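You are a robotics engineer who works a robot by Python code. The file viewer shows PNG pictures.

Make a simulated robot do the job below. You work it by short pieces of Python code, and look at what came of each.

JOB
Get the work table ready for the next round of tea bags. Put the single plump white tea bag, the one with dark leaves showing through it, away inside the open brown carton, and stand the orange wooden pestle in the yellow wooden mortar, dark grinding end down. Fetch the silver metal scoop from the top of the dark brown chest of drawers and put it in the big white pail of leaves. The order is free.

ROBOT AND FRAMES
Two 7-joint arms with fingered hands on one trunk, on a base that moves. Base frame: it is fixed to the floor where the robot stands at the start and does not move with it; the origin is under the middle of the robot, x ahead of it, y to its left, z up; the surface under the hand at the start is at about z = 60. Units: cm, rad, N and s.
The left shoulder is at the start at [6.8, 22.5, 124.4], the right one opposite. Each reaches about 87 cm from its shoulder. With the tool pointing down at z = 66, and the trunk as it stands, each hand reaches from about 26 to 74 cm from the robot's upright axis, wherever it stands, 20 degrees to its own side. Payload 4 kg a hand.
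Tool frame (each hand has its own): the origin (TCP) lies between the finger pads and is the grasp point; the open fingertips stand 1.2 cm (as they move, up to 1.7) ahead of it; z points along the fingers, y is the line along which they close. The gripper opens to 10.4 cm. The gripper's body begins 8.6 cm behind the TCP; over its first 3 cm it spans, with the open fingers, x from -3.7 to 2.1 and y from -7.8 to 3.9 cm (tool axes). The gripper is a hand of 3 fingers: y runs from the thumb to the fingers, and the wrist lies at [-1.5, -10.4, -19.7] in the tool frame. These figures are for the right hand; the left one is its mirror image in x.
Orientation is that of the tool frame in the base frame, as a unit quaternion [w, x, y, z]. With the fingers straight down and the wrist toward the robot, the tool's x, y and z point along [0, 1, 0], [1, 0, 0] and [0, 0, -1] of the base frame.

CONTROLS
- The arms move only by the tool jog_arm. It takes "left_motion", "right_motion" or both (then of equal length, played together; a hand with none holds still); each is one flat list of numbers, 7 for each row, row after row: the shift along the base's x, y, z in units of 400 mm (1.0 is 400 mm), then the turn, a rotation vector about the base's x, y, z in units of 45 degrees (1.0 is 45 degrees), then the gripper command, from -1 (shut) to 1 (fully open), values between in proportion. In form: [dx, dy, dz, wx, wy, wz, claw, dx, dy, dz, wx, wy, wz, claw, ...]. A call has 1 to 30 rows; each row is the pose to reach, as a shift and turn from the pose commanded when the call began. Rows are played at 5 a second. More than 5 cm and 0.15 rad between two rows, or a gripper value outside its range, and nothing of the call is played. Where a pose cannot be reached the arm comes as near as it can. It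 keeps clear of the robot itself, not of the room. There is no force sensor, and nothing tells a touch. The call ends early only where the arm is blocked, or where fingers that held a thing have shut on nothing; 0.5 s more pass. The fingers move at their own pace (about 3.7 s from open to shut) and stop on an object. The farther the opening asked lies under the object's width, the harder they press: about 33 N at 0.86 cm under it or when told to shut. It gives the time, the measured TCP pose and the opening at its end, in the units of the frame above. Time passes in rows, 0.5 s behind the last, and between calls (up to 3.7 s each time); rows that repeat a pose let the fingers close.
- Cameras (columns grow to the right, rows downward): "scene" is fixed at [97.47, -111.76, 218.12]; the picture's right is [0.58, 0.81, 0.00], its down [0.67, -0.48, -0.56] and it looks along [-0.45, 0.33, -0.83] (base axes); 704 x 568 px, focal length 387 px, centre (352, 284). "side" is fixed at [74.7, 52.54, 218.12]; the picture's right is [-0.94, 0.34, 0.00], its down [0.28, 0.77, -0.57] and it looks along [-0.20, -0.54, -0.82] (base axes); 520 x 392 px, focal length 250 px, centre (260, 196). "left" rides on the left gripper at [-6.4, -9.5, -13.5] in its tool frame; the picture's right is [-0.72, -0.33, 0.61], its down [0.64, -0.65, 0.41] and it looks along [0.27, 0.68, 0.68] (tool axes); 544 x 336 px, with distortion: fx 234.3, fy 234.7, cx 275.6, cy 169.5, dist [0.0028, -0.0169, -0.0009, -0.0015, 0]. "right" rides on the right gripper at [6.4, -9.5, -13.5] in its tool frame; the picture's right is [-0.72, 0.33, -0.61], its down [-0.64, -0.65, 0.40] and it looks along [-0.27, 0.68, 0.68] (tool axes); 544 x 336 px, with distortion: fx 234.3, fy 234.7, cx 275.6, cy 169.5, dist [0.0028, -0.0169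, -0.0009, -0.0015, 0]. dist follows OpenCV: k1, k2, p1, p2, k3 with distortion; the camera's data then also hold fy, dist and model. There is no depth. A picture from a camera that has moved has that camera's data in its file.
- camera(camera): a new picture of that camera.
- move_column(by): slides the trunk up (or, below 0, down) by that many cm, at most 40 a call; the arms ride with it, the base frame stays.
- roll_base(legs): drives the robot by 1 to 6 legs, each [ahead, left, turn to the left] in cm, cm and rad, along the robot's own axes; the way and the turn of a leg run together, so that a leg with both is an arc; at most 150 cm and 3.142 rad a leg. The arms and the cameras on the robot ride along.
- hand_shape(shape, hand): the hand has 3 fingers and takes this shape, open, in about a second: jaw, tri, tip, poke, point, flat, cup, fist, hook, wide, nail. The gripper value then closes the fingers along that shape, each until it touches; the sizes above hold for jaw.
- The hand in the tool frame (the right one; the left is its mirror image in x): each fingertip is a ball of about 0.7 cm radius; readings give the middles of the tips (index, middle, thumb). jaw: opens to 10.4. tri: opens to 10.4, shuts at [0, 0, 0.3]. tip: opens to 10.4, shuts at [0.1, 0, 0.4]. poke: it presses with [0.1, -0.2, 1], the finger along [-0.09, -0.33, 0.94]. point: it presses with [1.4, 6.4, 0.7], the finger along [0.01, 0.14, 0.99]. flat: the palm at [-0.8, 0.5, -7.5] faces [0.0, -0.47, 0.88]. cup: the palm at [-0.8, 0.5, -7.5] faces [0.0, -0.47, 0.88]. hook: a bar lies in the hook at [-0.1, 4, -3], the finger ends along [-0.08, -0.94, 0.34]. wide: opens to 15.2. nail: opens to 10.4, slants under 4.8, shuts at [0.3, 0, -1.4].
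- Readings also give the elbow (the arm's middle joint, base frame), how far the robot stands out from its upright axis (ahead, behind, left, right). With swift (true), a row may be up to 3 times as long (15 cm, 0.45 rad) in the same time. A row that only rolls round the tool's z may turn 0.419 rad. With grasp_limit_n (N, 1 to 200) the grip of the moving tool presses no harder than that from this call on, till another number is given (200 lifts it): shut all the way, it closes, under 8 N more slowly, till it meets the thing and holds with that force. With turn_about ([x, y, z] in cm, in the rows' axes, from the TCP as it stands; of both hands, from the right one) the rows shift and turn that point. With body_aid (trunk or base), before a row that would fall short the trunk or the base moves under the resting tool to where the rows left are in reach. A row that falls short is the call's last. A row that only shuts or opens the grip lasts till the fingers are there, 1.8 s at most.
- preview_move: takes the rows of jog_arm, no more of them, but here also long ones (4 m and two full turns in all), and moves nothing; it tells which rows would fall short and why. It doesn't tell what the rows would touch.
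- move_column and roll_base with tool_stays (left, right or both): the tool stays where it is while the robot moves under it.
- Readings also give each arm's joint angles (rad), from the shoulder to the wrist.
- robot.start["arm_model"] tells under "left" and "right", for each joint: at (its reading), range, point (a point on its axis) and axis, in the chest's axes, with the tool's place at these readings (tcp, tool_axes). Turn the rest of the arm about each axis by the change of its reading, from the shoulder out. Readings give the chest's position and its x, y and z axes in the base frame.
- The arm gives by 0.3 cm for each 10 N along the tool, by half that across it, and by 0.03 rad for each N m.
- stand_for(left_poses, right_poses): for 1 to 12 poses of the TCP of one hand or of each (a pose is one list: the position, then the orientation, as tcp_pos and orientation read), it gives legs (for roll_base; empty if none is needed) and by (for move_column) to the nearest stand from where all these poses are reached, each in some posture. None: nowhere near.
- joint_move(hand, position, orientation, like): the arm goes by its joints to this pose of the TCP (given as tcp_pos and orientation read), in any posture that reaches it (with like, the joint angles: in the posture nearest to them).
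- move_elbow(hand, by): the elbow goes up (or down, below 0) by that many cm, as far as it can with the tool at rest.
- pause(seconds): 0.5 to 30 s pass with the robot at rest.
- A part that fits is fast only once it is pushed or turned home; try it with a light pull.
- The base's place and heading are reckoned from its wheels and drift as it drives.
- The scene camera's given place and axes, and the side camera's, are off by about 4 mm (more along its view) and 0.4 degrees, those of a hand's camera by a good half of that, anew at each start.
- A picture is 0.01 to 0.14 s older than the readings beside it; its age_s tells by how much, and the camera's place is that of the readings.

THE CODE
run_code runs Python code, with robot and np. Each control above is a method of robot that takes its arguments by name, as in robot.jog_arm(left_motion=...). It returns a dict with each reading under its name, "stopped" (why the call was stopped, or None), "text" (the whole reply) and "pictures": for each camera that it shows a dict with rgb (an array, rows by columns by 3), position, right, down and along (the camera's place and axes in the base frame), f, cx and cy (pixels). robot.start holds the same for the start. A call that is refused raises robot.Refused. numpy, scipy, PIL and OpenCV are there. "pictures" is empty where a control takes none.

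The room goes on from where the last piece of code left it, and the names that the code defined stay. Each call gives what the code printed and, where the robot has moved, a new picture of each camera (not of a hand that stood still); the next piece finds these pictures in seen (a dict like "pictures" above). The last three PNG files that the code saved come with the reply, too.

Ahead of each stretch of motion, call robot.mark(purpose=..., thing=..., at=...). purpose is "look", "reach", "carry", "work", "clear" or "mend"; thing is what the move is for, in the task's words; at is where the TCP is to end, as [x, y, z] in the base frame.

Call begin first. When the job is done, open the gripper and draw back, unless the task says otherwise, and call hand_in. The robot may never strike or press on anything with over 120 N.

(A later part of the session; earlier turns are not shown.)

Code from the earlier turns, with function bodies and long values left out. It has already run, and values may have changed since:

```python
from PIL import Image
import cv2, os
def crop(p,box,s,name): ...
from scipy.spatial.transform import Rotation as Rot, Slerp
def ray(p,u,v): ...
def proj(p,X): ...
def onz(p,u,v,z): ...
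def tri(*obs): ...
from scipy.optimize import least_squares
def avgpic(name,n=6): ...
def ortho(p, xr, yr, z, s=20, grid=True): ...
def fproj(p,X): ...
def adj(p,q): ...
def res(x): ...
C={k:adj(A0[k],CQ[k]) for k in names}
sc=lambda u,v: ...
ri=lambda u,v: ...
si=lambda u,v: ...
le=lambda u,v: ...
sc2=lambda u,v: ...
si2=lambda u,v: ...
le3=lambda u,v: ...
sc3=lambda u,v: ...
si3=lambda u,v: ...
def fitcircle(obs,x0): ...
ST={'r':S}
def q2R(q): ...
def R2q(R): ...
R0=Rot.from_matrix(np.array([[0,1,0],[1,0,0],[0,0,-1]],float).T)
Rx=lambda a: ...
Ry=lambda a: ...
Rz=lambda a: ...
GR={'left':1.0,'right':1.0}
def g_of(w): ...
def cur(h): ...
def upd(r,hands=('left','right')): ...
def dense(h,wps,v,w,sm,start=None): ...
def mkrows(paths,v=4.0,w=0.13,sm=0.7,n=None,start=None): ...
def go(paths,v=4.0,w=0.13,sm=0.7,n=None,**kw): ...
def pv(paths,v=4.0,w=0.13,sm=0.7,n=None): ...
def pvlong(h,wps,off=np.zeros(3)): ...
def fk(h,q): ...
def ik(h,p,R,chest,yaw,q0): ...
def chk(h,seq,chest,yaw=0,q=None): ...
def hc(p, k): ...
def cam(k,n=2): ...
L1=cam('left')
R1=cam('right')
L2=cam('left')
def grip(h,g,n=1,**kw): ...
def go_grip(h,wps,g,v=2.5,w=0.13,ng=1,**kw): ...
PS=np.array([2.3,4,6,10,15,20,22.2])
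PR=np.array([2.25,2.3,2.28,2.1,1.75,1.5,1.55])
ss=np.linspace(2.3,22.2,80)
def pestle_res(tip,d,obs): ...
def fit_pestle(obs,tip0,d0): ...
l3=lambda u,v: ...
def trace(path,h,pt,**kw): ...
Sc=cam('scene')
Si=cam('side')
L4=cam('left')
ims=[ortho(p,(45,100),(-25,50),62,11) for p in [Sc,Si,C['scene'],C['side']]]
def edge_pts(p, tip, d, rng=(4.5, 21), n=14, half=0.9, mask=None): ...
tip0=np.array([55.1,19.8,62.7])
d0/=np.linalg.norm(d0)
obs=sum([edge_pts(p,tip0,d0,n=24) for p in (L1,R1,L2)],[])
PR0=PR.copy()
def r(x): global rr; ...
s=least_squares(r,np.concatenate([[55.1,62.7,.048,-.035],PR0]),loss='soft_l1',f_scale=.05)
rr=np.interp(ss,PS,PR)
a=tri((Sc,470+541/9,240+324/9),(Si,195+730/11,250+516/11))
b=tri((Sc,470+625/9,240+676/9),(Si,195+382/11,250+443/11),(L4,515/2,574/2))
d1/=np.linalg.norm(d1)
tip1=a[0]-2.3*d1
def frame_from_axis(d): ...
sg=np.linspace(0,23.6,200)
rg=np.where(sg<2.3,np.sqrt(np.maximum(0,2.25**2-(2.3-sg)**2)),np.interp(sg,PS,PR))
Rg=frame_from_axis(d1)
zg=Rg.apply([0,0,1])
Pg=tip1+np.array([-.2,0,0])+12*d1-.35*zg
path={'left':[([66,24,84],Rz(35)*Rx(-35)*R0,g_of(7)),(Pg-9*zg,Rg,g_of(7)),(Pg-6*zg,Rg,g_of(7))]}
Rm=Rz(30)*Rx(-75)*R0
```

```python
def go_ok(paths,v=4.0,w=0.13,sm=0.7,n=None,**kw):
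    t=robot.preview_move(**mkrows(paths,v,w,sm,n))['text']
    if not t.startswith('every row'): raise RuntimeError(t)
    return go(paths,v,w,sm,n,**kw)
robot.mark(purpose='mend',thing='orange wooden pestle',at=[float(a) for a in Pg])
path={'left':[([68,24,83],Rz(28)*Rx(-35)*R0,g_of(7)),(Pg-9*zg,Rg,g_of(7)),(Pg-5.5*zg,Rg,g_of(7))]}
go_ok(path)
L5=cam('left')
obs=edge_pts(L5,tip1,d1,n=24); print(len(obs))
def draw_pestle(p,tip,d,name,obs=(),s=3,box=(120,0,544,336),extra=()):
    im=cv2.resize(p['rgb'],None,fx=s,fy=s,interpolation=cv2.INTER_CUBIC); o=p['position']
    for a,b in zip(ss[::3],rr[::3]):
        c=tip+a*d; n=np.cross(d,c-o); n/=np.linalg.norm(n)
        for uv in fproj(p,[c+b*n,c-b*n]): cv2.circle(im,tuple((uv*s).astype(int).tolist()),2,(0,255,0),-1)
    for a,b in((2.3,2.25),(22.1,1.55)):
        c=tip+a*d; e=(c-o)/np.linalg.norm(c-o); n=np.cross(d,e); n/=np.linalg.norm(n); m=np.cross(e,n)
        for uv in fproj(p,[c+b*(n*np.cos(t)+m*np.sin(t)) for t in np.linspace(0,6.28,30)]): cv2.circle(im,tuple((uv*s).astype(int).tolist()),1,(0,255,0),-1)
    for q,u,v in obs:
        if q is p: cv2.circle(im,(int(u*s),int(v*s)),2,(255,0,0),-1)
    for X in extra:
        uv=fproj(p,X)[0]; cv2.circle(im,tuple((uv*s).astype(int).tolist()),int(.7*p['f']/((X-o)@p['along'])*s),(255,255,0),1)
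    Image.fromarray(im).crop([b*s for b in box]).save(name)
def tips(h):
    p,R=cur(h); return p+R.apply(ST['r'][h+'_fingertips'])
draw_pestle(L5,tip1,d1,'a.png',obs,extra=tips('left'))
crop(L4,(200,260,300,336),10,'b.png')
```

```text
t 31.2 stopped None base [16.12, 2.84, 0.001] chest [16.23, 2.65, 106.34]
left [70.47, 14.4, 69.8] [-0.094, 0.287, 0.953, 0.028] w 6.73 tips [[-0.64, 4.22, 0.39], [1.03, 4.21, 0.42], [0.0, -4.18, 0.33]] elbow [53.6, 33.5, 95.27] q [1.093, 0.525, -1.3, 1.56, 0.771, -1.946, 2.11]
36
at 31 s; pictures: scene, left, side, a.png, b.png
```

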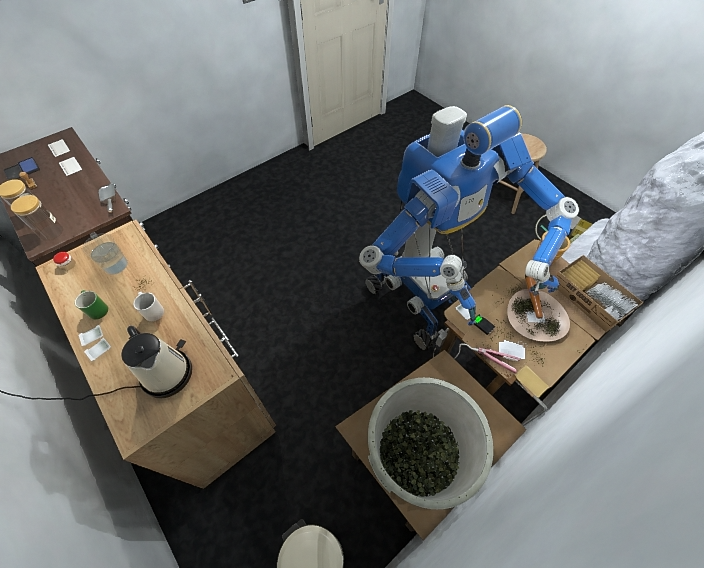

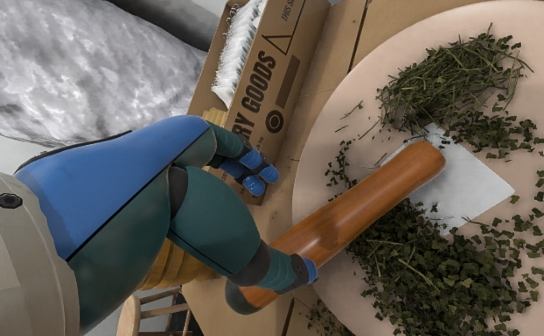

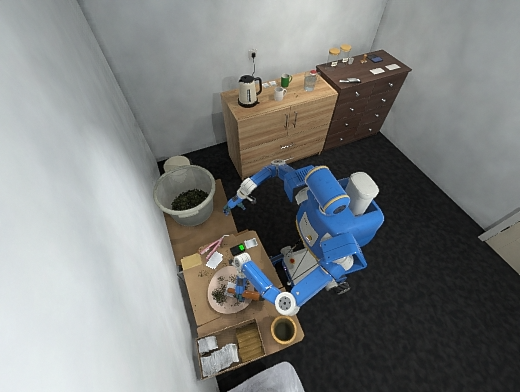

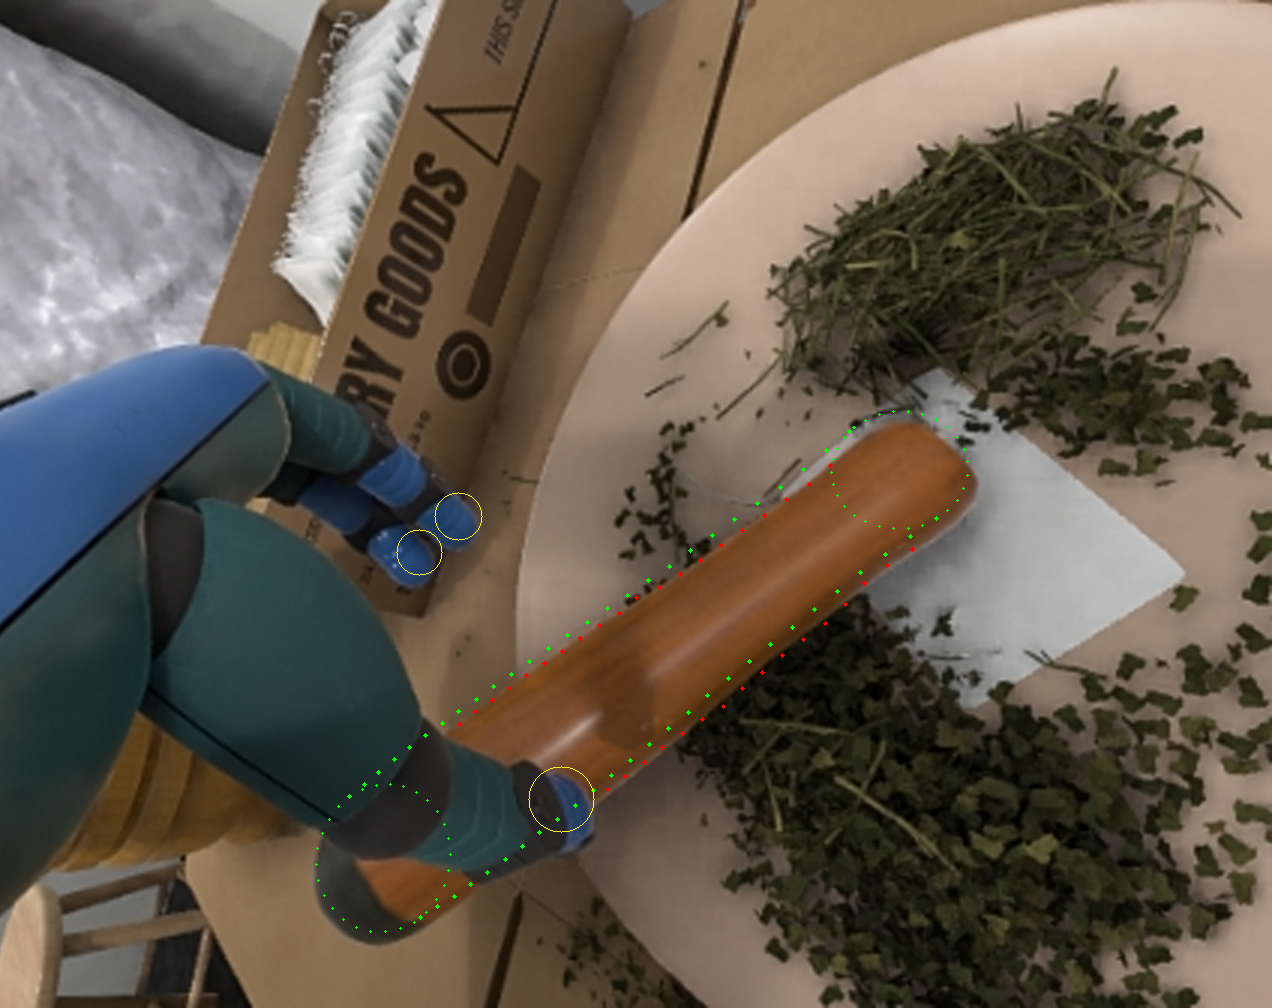

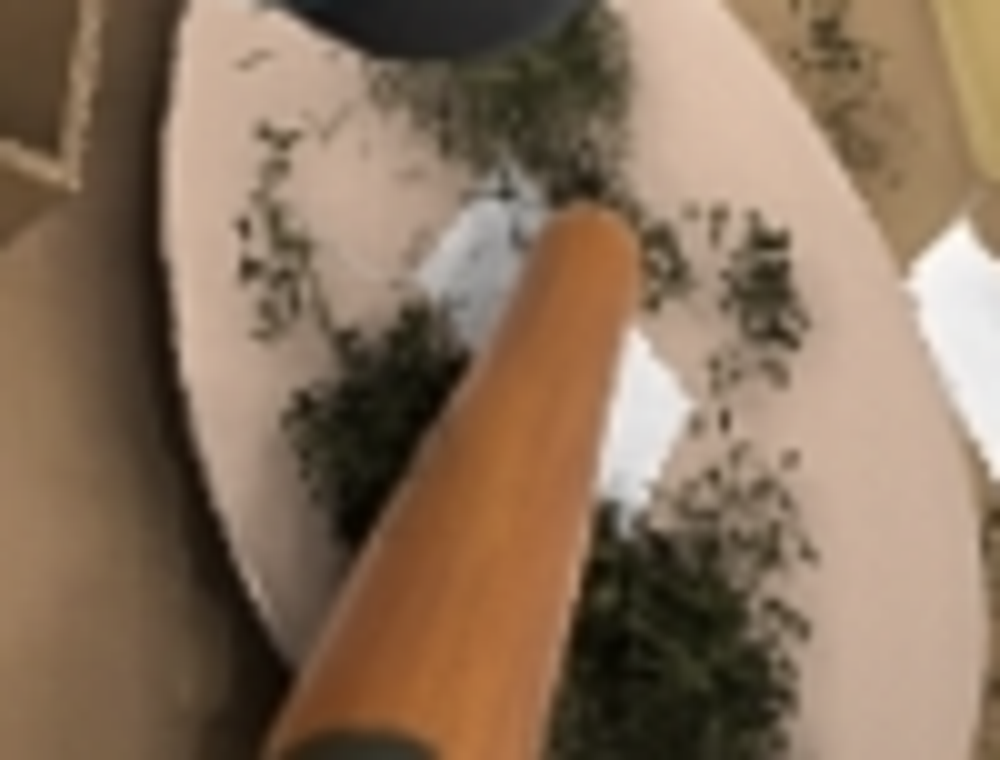

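```python
l5=lambda u,v:(L5,120+u/3,v/3); l4=lambda u,v:(L4,200+u/10,260+v/10)
o5=edge_pts(L5,tip1,d1,n=24)+[l5(*q) for q in[(316,880),(338,926),(380,944),(425,925),(460,896),(948,440)]]
o4=[l4(*q) for q in[(530,255),(478,355),(400,490),(330,620),(272,745),(632,310),(606,420),(590,520),(565,650),(548,750),(592,203)]]
for name,obs in (('5',o5),('45',o5+o4*2)):
    t_,d_,f=fit_pestle(obs,tip1,d1); print(name,t_,np.round(d_,3).tolist(),t_+12*d_,np.std(f))
Sc2=adj(Sc,np.array([-.2,0,0,0,0,0])); os_=edge_pts(Sc2,tip1,d1,n=10,half=1.2); print(len(os_))
t3,d3,f=fit_pestle(o5+o4*2+os_,tip1,d1); print(t3,d3,t3+12*d3,np.std(f))
tip2,d2=t_,d_
print('plate paper corner',tri(l5(1186,574),l4(696,405)),tri(l5(938,368),l4(503,158)))
print('carton corner',tri(l5(421,617),(L1,344,184)),onz(*l5(421,617),60.3),onz(L1,344,184,60.3))
```

```text
5 [59.41 21.34 66.28] [0.815, -0.549, -0.184] [69.19 14.75 64.08] 0.061553298993917024
45 [59.5  21.41 65.94] [0.819, -0.541, -0.189] [69.33 14.91 63.68] 0.12435601376394204
11
[59.51 21.42 65.97] [ 0.82 -0.54 -0.19] [69.34 14.93 63.71] 0.1371803310720774
plate paper corner (array([76.97,  3.78, 60.47]), array([0.21, 0.21])) (array([81.81, 10.01, 60.19]), array([0.19, 0.19]))
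carton corner (array([68.47, 29.48, 60.6 ]), array([0.14, 0.14])) [68.33 29.72 60.3 ] [68.8  29.59 60.3 ]
at 31 s; pictures: none, as the robot has not moved
```

```python
tip2,d2,f=fit_pestle(o5,tip1,d1)
Rg=frame_from_axis(d2); zg=Rg.apply([0,0,1]); Pg=tip2+11.8*d2-.36*zg+np.array([.04,.05,0])
robot.mark(purpose='mend',thing='orange wooden pestle',at=[float(a) for a in Pg])
go({'left':[(Pg,Rg,g_of(5.8))]},v=2.2)
L6=cam('left')
o6=edge_pts(L6,tip2,d2,n=36,rng=(3.8,22),half=.6)
o6=[o for o,e in zip(o6,pestle_res(tip2,d2,o6)) if abs(e)<.3]
t6,d6,f=fit_pestle(o6,tip2,d2)
o6=[o for o,e in zip(o6,f) if abs(e)<.08]
t6,d6,f=fit_pestle(o6,tip2,d2)
p,R=cur('left'); print(len(o6),np.std(f),t6,d6,'tool',R.inv().apply(t6+11.8*d6-p),R.inv().apply(d6),'prev',R.inv().apply(tip2+11.8*d2-p))
draw_pestle(L6,t6,d6,'a.png',o6,extra=tips('left'))
```

```text
t 32.6 stopped None base [16.12, 2.84, 0.001] chest [16.23, 2.65, 106.34]
left [68.91, 14.82, 64.47] [-0.088, 0.286, 0.954, 0.027] w 5.76 tips [[-0.57, 3.61, 0.48], [1.08, 3.72, 0.32], [-0.03, -3.65, 0.29]] elbow [53.4, 33.01, 94.53] q [1.079, 0.518, -1.438, 1.534, 0.782, -1.824, 2.206]
27 0.03201483682678845 [59.13 21.47 66.51] [ 0.82 -0.54 -0.2 ] tool [0.2  0.11 0.34] [-1.   -0.01  0.01] prev [-0.14  0.1   0.33]
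at 33 s; pictures: scene, left, side, a.png
```

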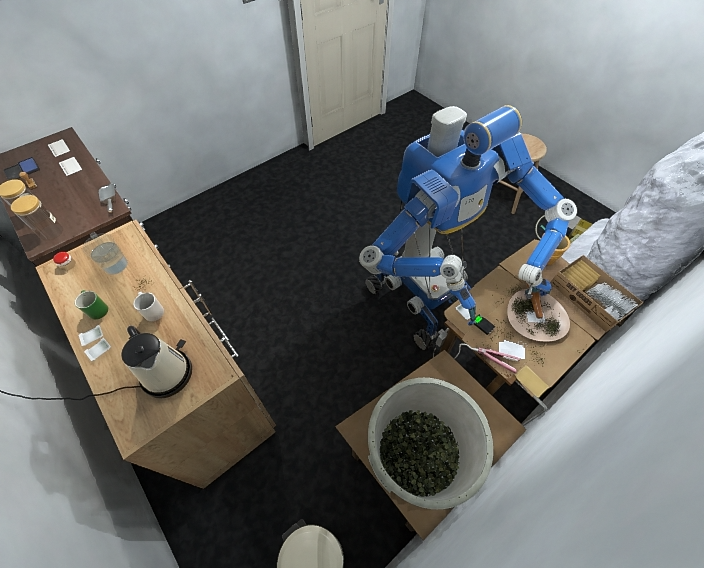

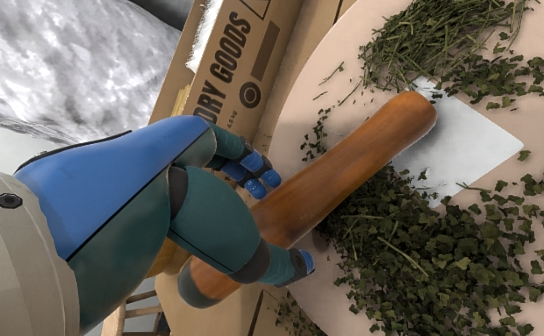

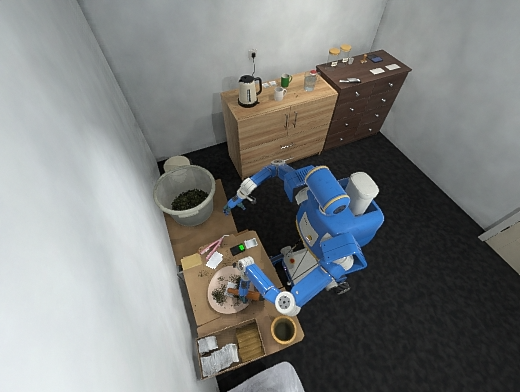

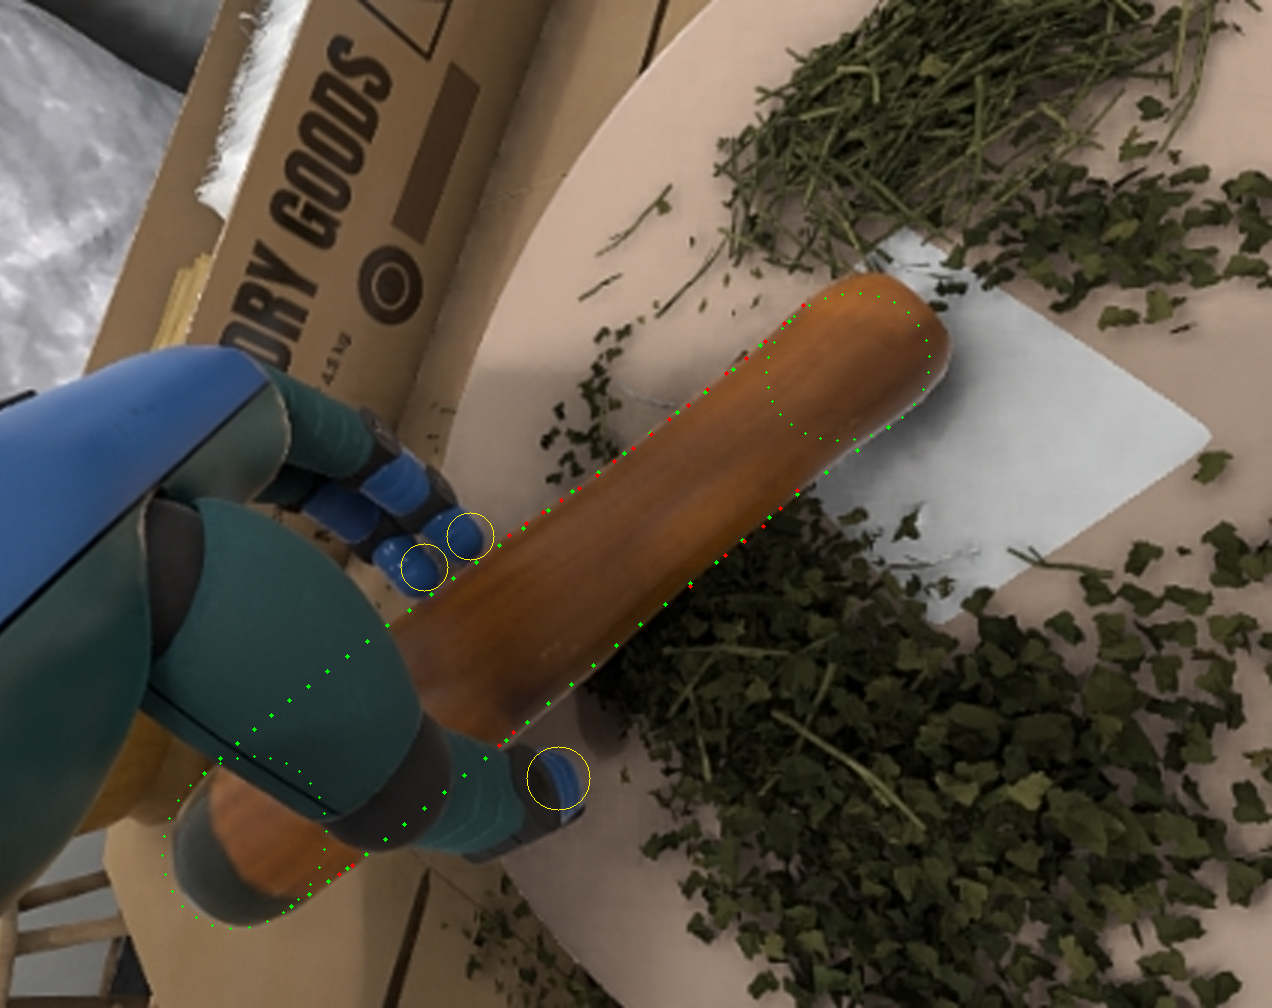

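```python
def inhand(name='a.png'):
    global TIPt,Dt
    L=cam('left'); p,R=cur('left'); t0=p+R.apply(TIPt); d0=R.apply(Dt)
    o=edge_pts(L,t0,d0,n=40,rng=(3.8,22),half=.6)
    t,d,f=fit_pestle(o,t0,d0)
    for th in(.2,.08):
        o=[a for a,e in zip(o,f) if abs(e)<th]; t,d,f=fit_pestle(o,t0,d0)
    tt=R.inv().apply(t-p); dd=R.inv().apply(d)
    print(len(o),'sd %.3f'%np.std(f),'tip',tt,'dir',np.round(dd,3).tolist(),'at grip',tt-dd*tt[0]/dd[0])
    draw_pestle(L,t,d,name,o,extra=tips('left')); return L,tt,dd
TIPt=R.inv().apply(tip2-p); Dt=R.inv().apply(d2)
grip('left',-1.0,grasp_limit_n=18)
L7,tt,dd=inhand()
Rm=Rz(15)*Rx(-75)*R0
MC=np.array([56.6,40.4])
def tcp_for_ball(z,R): return np.array([*MC,z])-R.apply(TIPt+2.3*Dt)
p,R=cur('left')
path={'left':[(p+[0,0,6],R,-1),([67,24,81],Rz(28)*Rx(-35)*R0,-1),([61,33,88],Rz(18)*Rx(-65)*R0,-1),(tcp_for_ball(78.5,Rm),Rm,-1)]}
pv(path,v=3,w=.12); trace(path,'left',[TIPt+2.3*Dt],v=3,w=.12)
```

```text
t 34.3 stopped None base [16.12, 2.84, 0.001] chest [16.24, 2.65, 106.33]
left [68.94, 14.84, 64.44] [-0.088, 0.286, 0.954, 0.027] w 3.59 tips [[-0.59, 2.36, 0.39], [1.07, 2.6, 0.36], [0.01, -2.6, 0.29]] elbow [53.4, 33.01, 94.53] q [1.079, 0.518, -1.438, 1.534, 0.782, -1.822, 2.206]
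37 sd 0.041 tip [10.05  0.33  1.11] dir [-1.0, 0.004, 0.001] at grip [0.   0.37 1.12]
{'left_motion': 19}
every row is in reach
left fingertips at the last pose, as now bent (base frame): [[59.3, 38.4, 88.1], [59.4, 38.9, 86.5], [54.5, 37.4, 87.6]]
[68.94 14.84 65.51] [61.31 20.1  66.9 ]
[68.93 14.88 67.6 ] [61.31 20.15 68.97]
[68.87 15.19 70.05] [61.31 20.62 71.17]
[68.68 16.04 71.76] [61.34 21.84 72.18]
[68.45 17.15 73.1 ] [61.45 23.36 72.63]
[68.21 18.29 74.42] [61.64 24.82 73.02]
[67.97 19.42 75.72] [61.92 26.19 73.41]
[67.73 20.56 77.03] [62.26 27.46 73.83]
[67.49 21.7  78.34] [62.67 28.63 74.28]
[67.22 22.85 79.66] [63.1  29.72 74.79]
[66.72 24.18 81.01] [63.28 30.81 75.36]
[65.75 25.86 82.43] [62.87 32.06 76.02]
[64.52 27.72 83.9 ] [62.16 33.34 76.78]
[63.26 29.61 85.36] [61.41 34.55 77.62]
[61.98 31.52 86.75] [60.62 35.72 78.48]
[60.55 33.55 87.64] [59.61 37.01 78.99]
[58.89 35.77 87.78] [58.25 38.57 78.86]
[57.6  37.47 87.69] [57.16 39.79 78.62]
[56.95 38.32 87.63] [56.6 40.4 78.5]
at 35 s; pictures: scene, left, side, a.png
```

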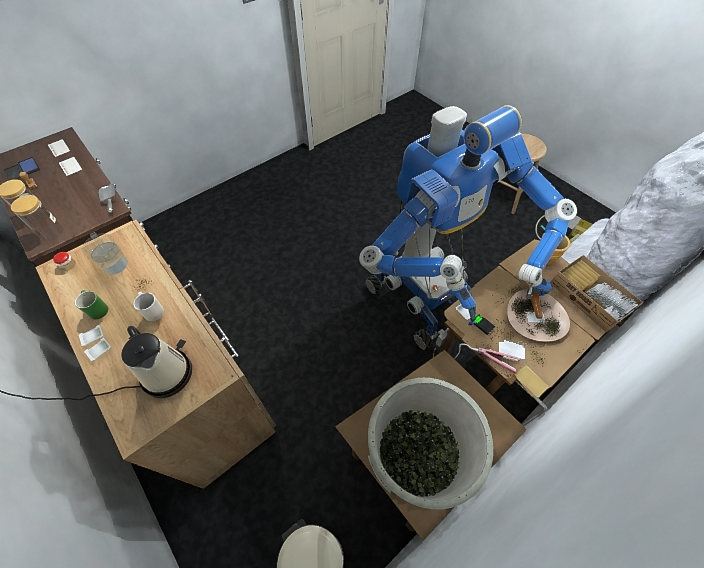

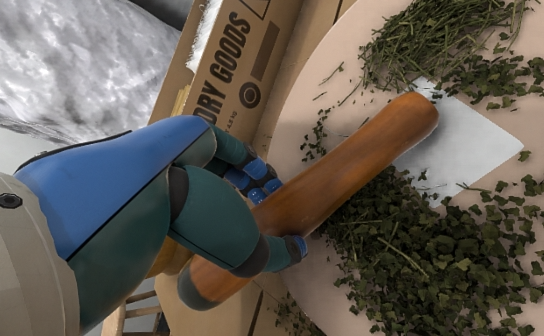

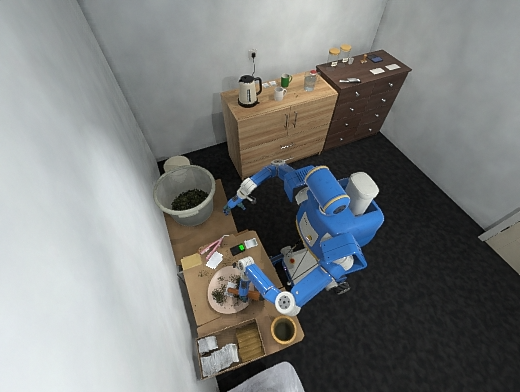

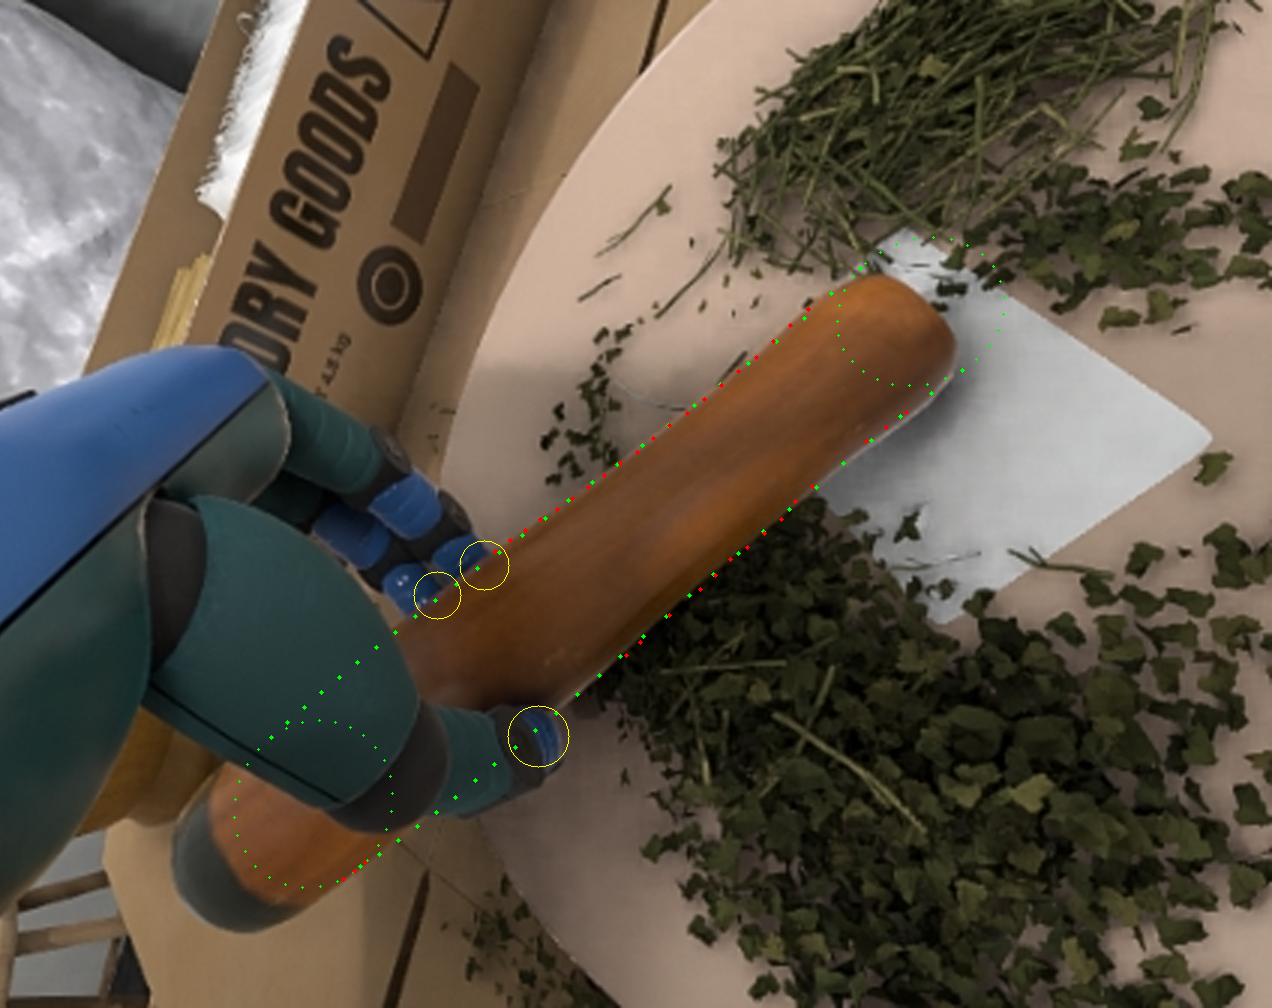

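```python
robot.mark(purpose='carry',thing='orange wooden pestle',at=[float(a) for a in tcp_for_ball(67,Rm)])
p,R=cur('left')
r=go({'left':[(p+[0,0,5],R,-1)]},v=2.2)
L8=cam('left',1); crop(L8,(120,0,544,336),2,'b.png')
if r['left_width']>3.4:
    path={'left':[([67.3,22.5,82],Rz(28)*Rx(-35)*R0,-1),([61.5,32,89],Rz(18)*Rx(-65)*R0,-1),(tcp_for_ball(78,Rm),Rm,-1)]}
    go_ok(path,v=3,w=.12)
    L9=cam('left');Sc=cam('scene');Si=cam('side')
    crop(L9,(120,0,544,336),2,'a.png')
    a=Image.fromarray(Sc['rgb']).crop((510,175,610,275)).resize((800,800),Image.BICUBIC); b=Image.fromarray(Si['rgb']).crop((250,290,330,370)).resize((800,800),Image.BICUBIC)
    Image.fromarray(np.hstack([a,b])).save('c.png')
```

```text
t 36.1 stopped None base [16.12, 2.84, 0.001] chest [16.26, 2.66, 106.33]
left [68.88, 14.87, 69.53] [-0.087, 0.286, 0.954, 0.026] w 3.55 tips [[-0.61, 2.26, 0.3], [1.07, 2.6, 0.36], [0.01, -2.6, 0.29]] elbow [54.54, 34.32, 98.92] q [1.206, 0.585, -1.473, 1.642, 0.923, -1.854, 2.253]
t 41.7 stopped None base [16.12, 2.84, 0.001] chest [16.18, 2.89, 106.16]
left [57.03, 38.29, 87.12] [0.484, 0.484, 0.628, -0.37] w 3.54 tips [[-0.61, 2.26, 0.3], [1.12, 2.52, 0.31], [0.01, -2.6, 0.29]] elbow [11.55, 55.46, 102.29] q [-0.803, 1.302, 0.328, 2.026, -0.124, 0.513, 2.658]
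at 42 s; pictures: scene, left, side, b.png, a.png, c.png
```

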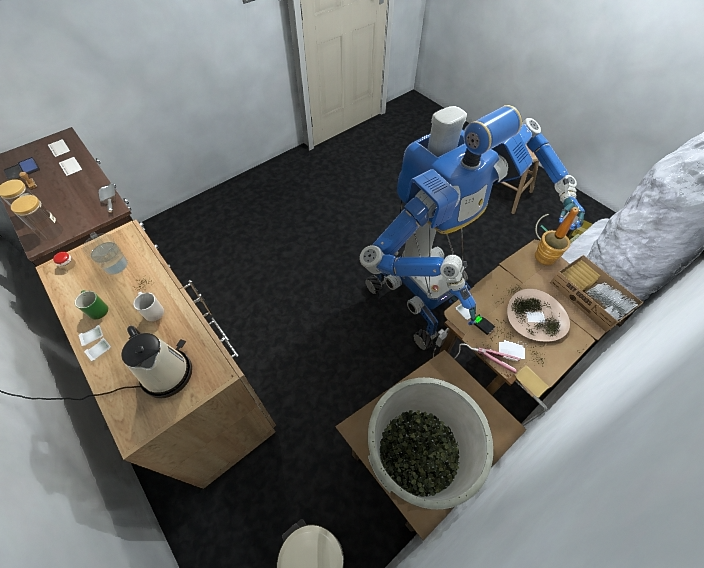

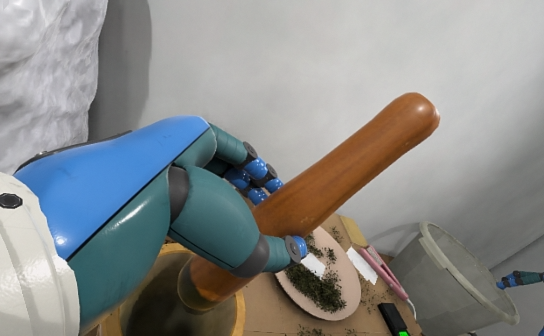

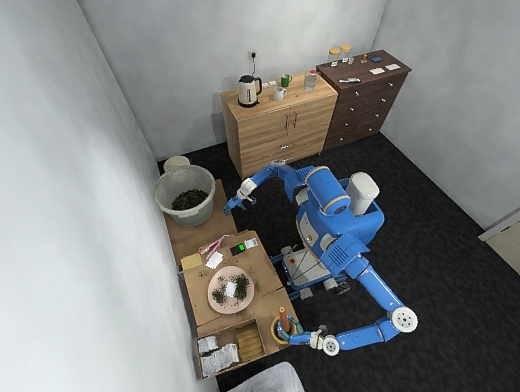

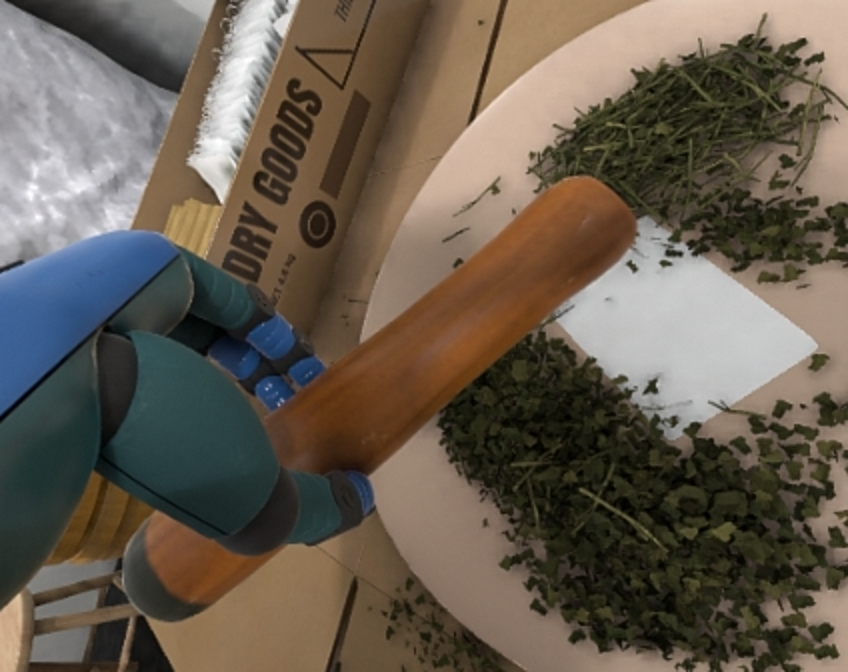

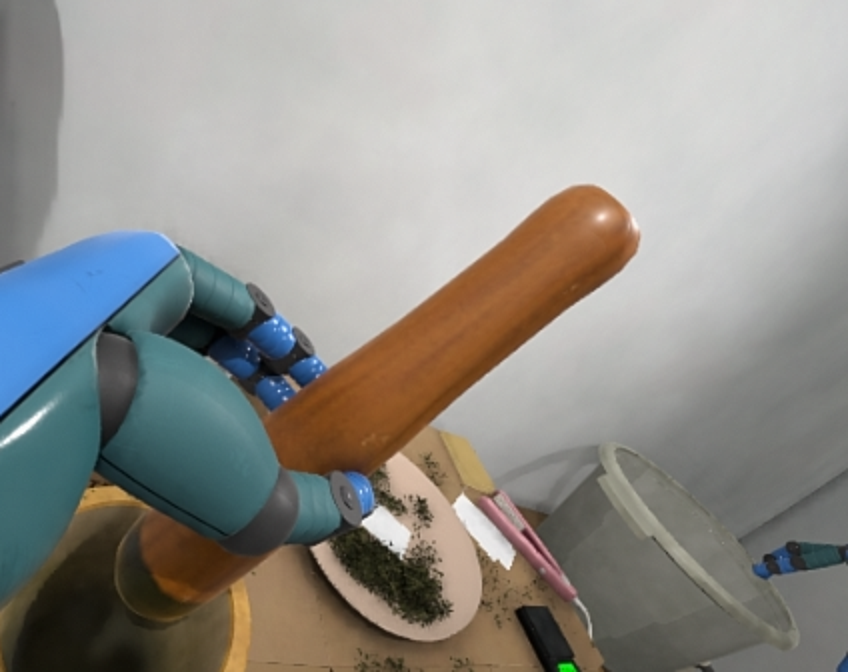

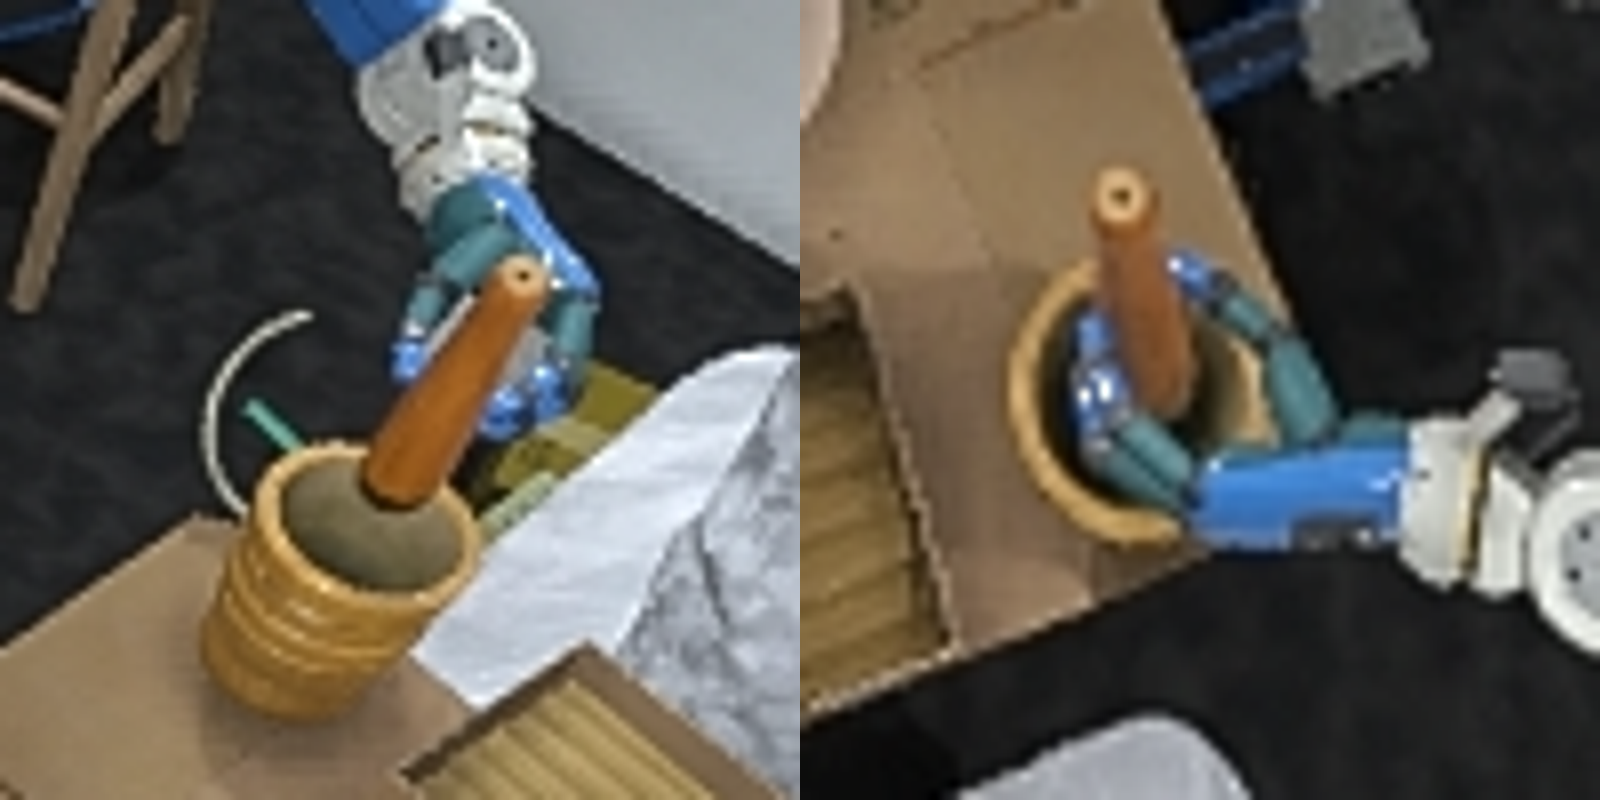

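```python
l9=lambda u,v:(L9,120+u/2,v/2)
rim=np.array([onz(*l9(*q),73.5) for q in[(70,512),(105,502),(140,506),(228,595),(233,630),(226,668),(2,665)]])
print(rim,np.linalg.norm(rim[:,:2]-MC,axis=1))
assert np.all(np.abs(np.linalg.norm(rim[:,:2]-MC,axis=1)-5.3)<.9)
p,R=cur('left')
Rm2=Rz(15)*Rx(-73)*R0; Pm=tcp_for_ball(67.2,Rm2); print(Pm)
robot.mark(purpose='carry',thing='orange wooden pestle',at=[float(a) for a in Pm])
go_ok({'left':[(Pm,Rm2,-1)]},v=1.8)
L10=cam('left');Sc=cam('scene');Si=cam('side')
crop(L10,(120,0,544,336),2,'a.png')
def two(Sc,Si,b1,b2,name):
    a=Image.fromarray(Sc['rgb']).crop(b1).resize((800,800),Image.BICUBIC); b=Image.fromarray(Si['rgb']).crop(b2).resize((800,800),Image.BICUBIC)
    Image.fromarray(np.hstack([a,b])).save(name)
two(Sc,Si,(510,175,610,275),(250,290,330,370),'c.png')
```

```text
[[60.58 44.27 73.5 ]
 [61.62 42.75 73.5 ]
 [61.9  40.88 73.5 ]
 [57.9  35.35 73.5 ]
 [56.18 35.03 73.5 ]
 [54.43 35.37 73.5 ]
 [53.57 44.87 73.5 ]] [5.55 5.54 5.32 5.21 5.39 5.48 5.4 ]
[57.04 38.01 76.25]
t 43.6 stopped None base [16.12, 2.84, 0.001] chest [16.17, 2.89, 106.16]
left [57.08, 38.08, 76.22] [0.472, 0.488, 0.64, -0.36] w 3.52 tips [[-0.61, 2.26, 0.3], [1.06, 2.52, 0.41], [0.01, -2.6, 0.29]] elbow [13.23, 54.41, 96.1] q [-0.569, 1.173, -0.017, 1.847, -0.194, 0.538, 2.484]
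at 44 s; pictures: scene, left, side, a.png, c.png
```

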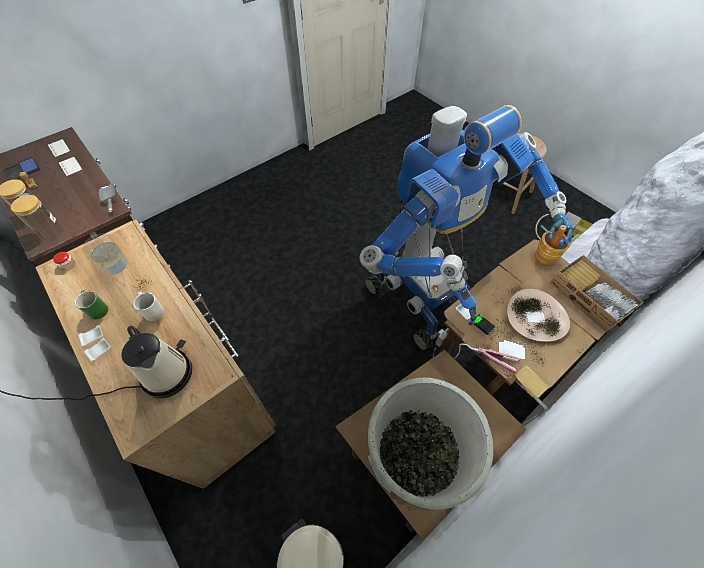

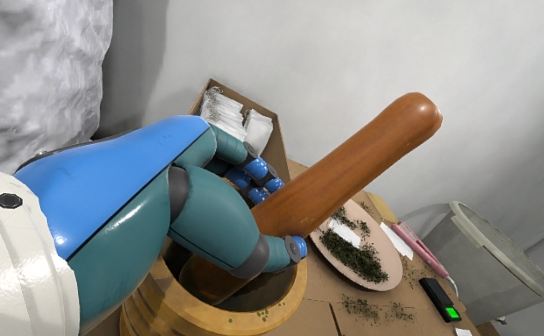

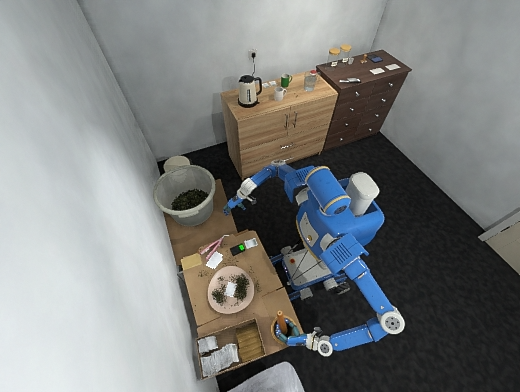

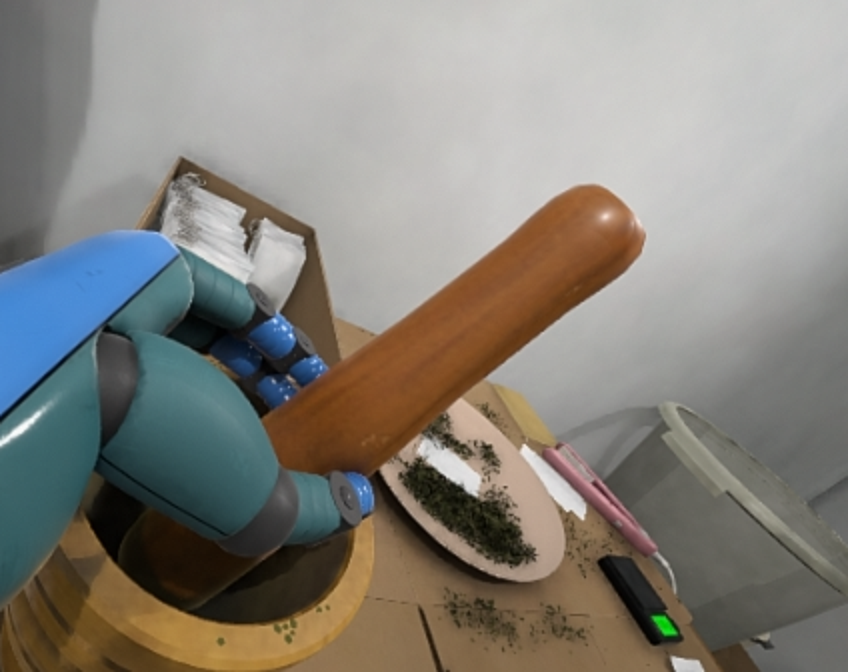

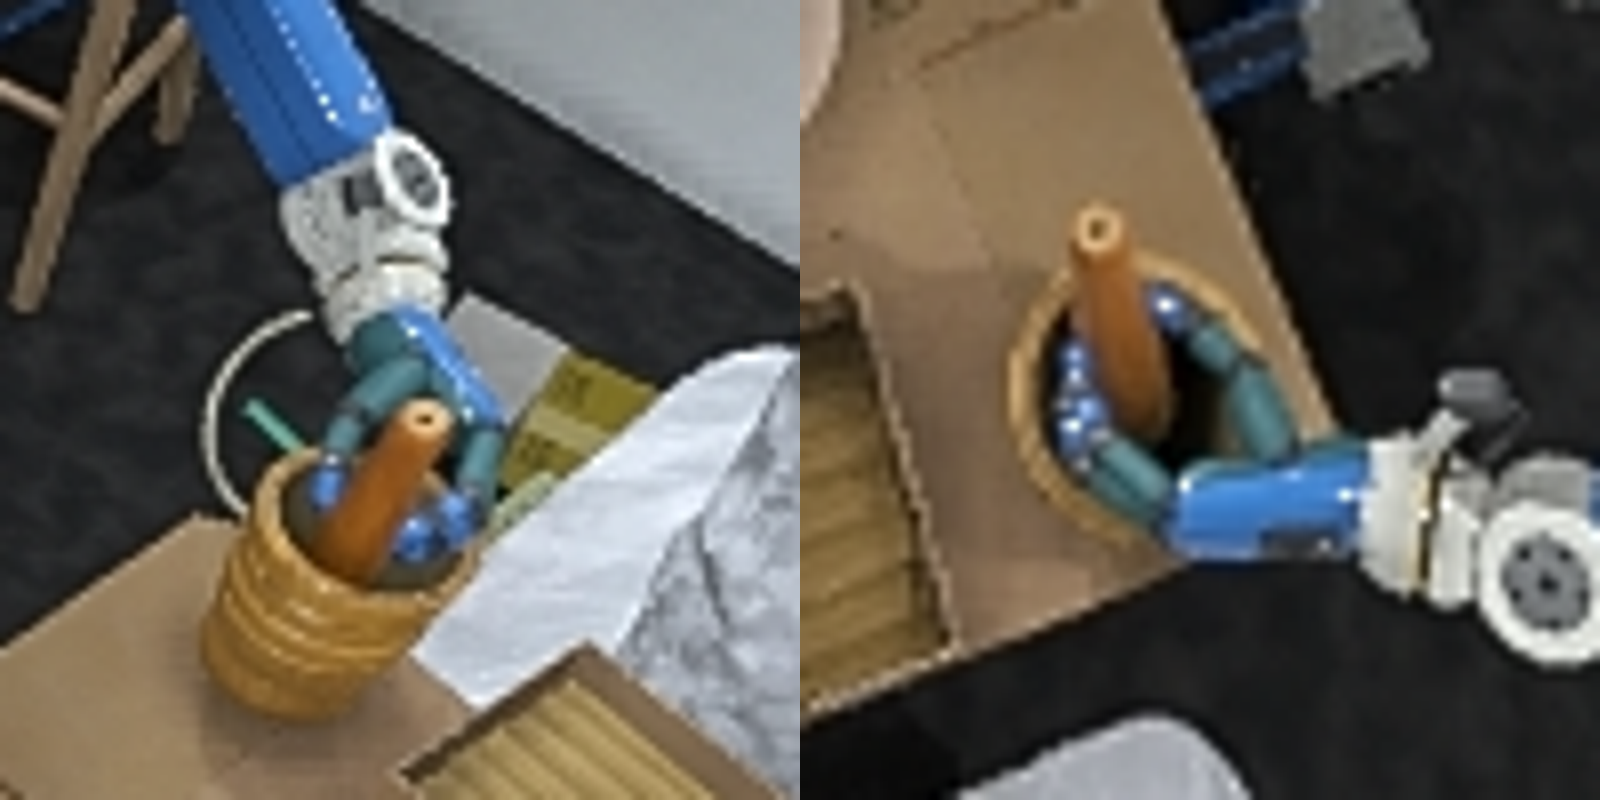

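```python
p,R=cur('left'); zb=R.apply([0,0,1]); Pb=p-6*zb+np.array([0,0,3.5])
robot.mark(purpose='clear',thing='orange wooden pestle',at=[float(a) for a in Pb])
rows=[]
for w_,dz in((3.2,-.2),(3.6,-.35),(4.0,-.35),(4.4,-.3),(5.2,-.1),(6.0,.2)): rows+=[0,0,dz/40,0,0,0,g_of(w_)]
for s_ in(.12,.3,.55,.8,1): rows+=[float(a) for a in (Pb-p)*s_/40]+[0,0,0,g_of(7.8)]
upd(robot.jog_arm(left_motion=rows),['left']); GR['left']=g_of(7.8)
L11=cam('left');Sc=cam('scene');Si=cam('side')
two(Sc,Si,(510,175,610,275),(250,290,330,370),'c.png')
R5=cam('right'); crop(R5,(0,110,160,290),7,'a.png')
```

```text
t 46.8 stopped None base [16.12, 2.84, 0.001] chest [16.16, 2.89, 106.2]
left [55.64, 43.49, 81.41] [0.471, 0.489, 0.64, -0.36] w 7.76 tips [[-0.61, 4.62, 0.36], [1.12, 4.51, 0.43], [0.02, -4.7, 0.33]] elbow [12.01, 55.22, 100.25] q [-0.742, 1.264, 0.211, 1.817, -0.134, 0.672, 2.557]
at 47 s; pictures: scene, left, side, c.png, a.png
```

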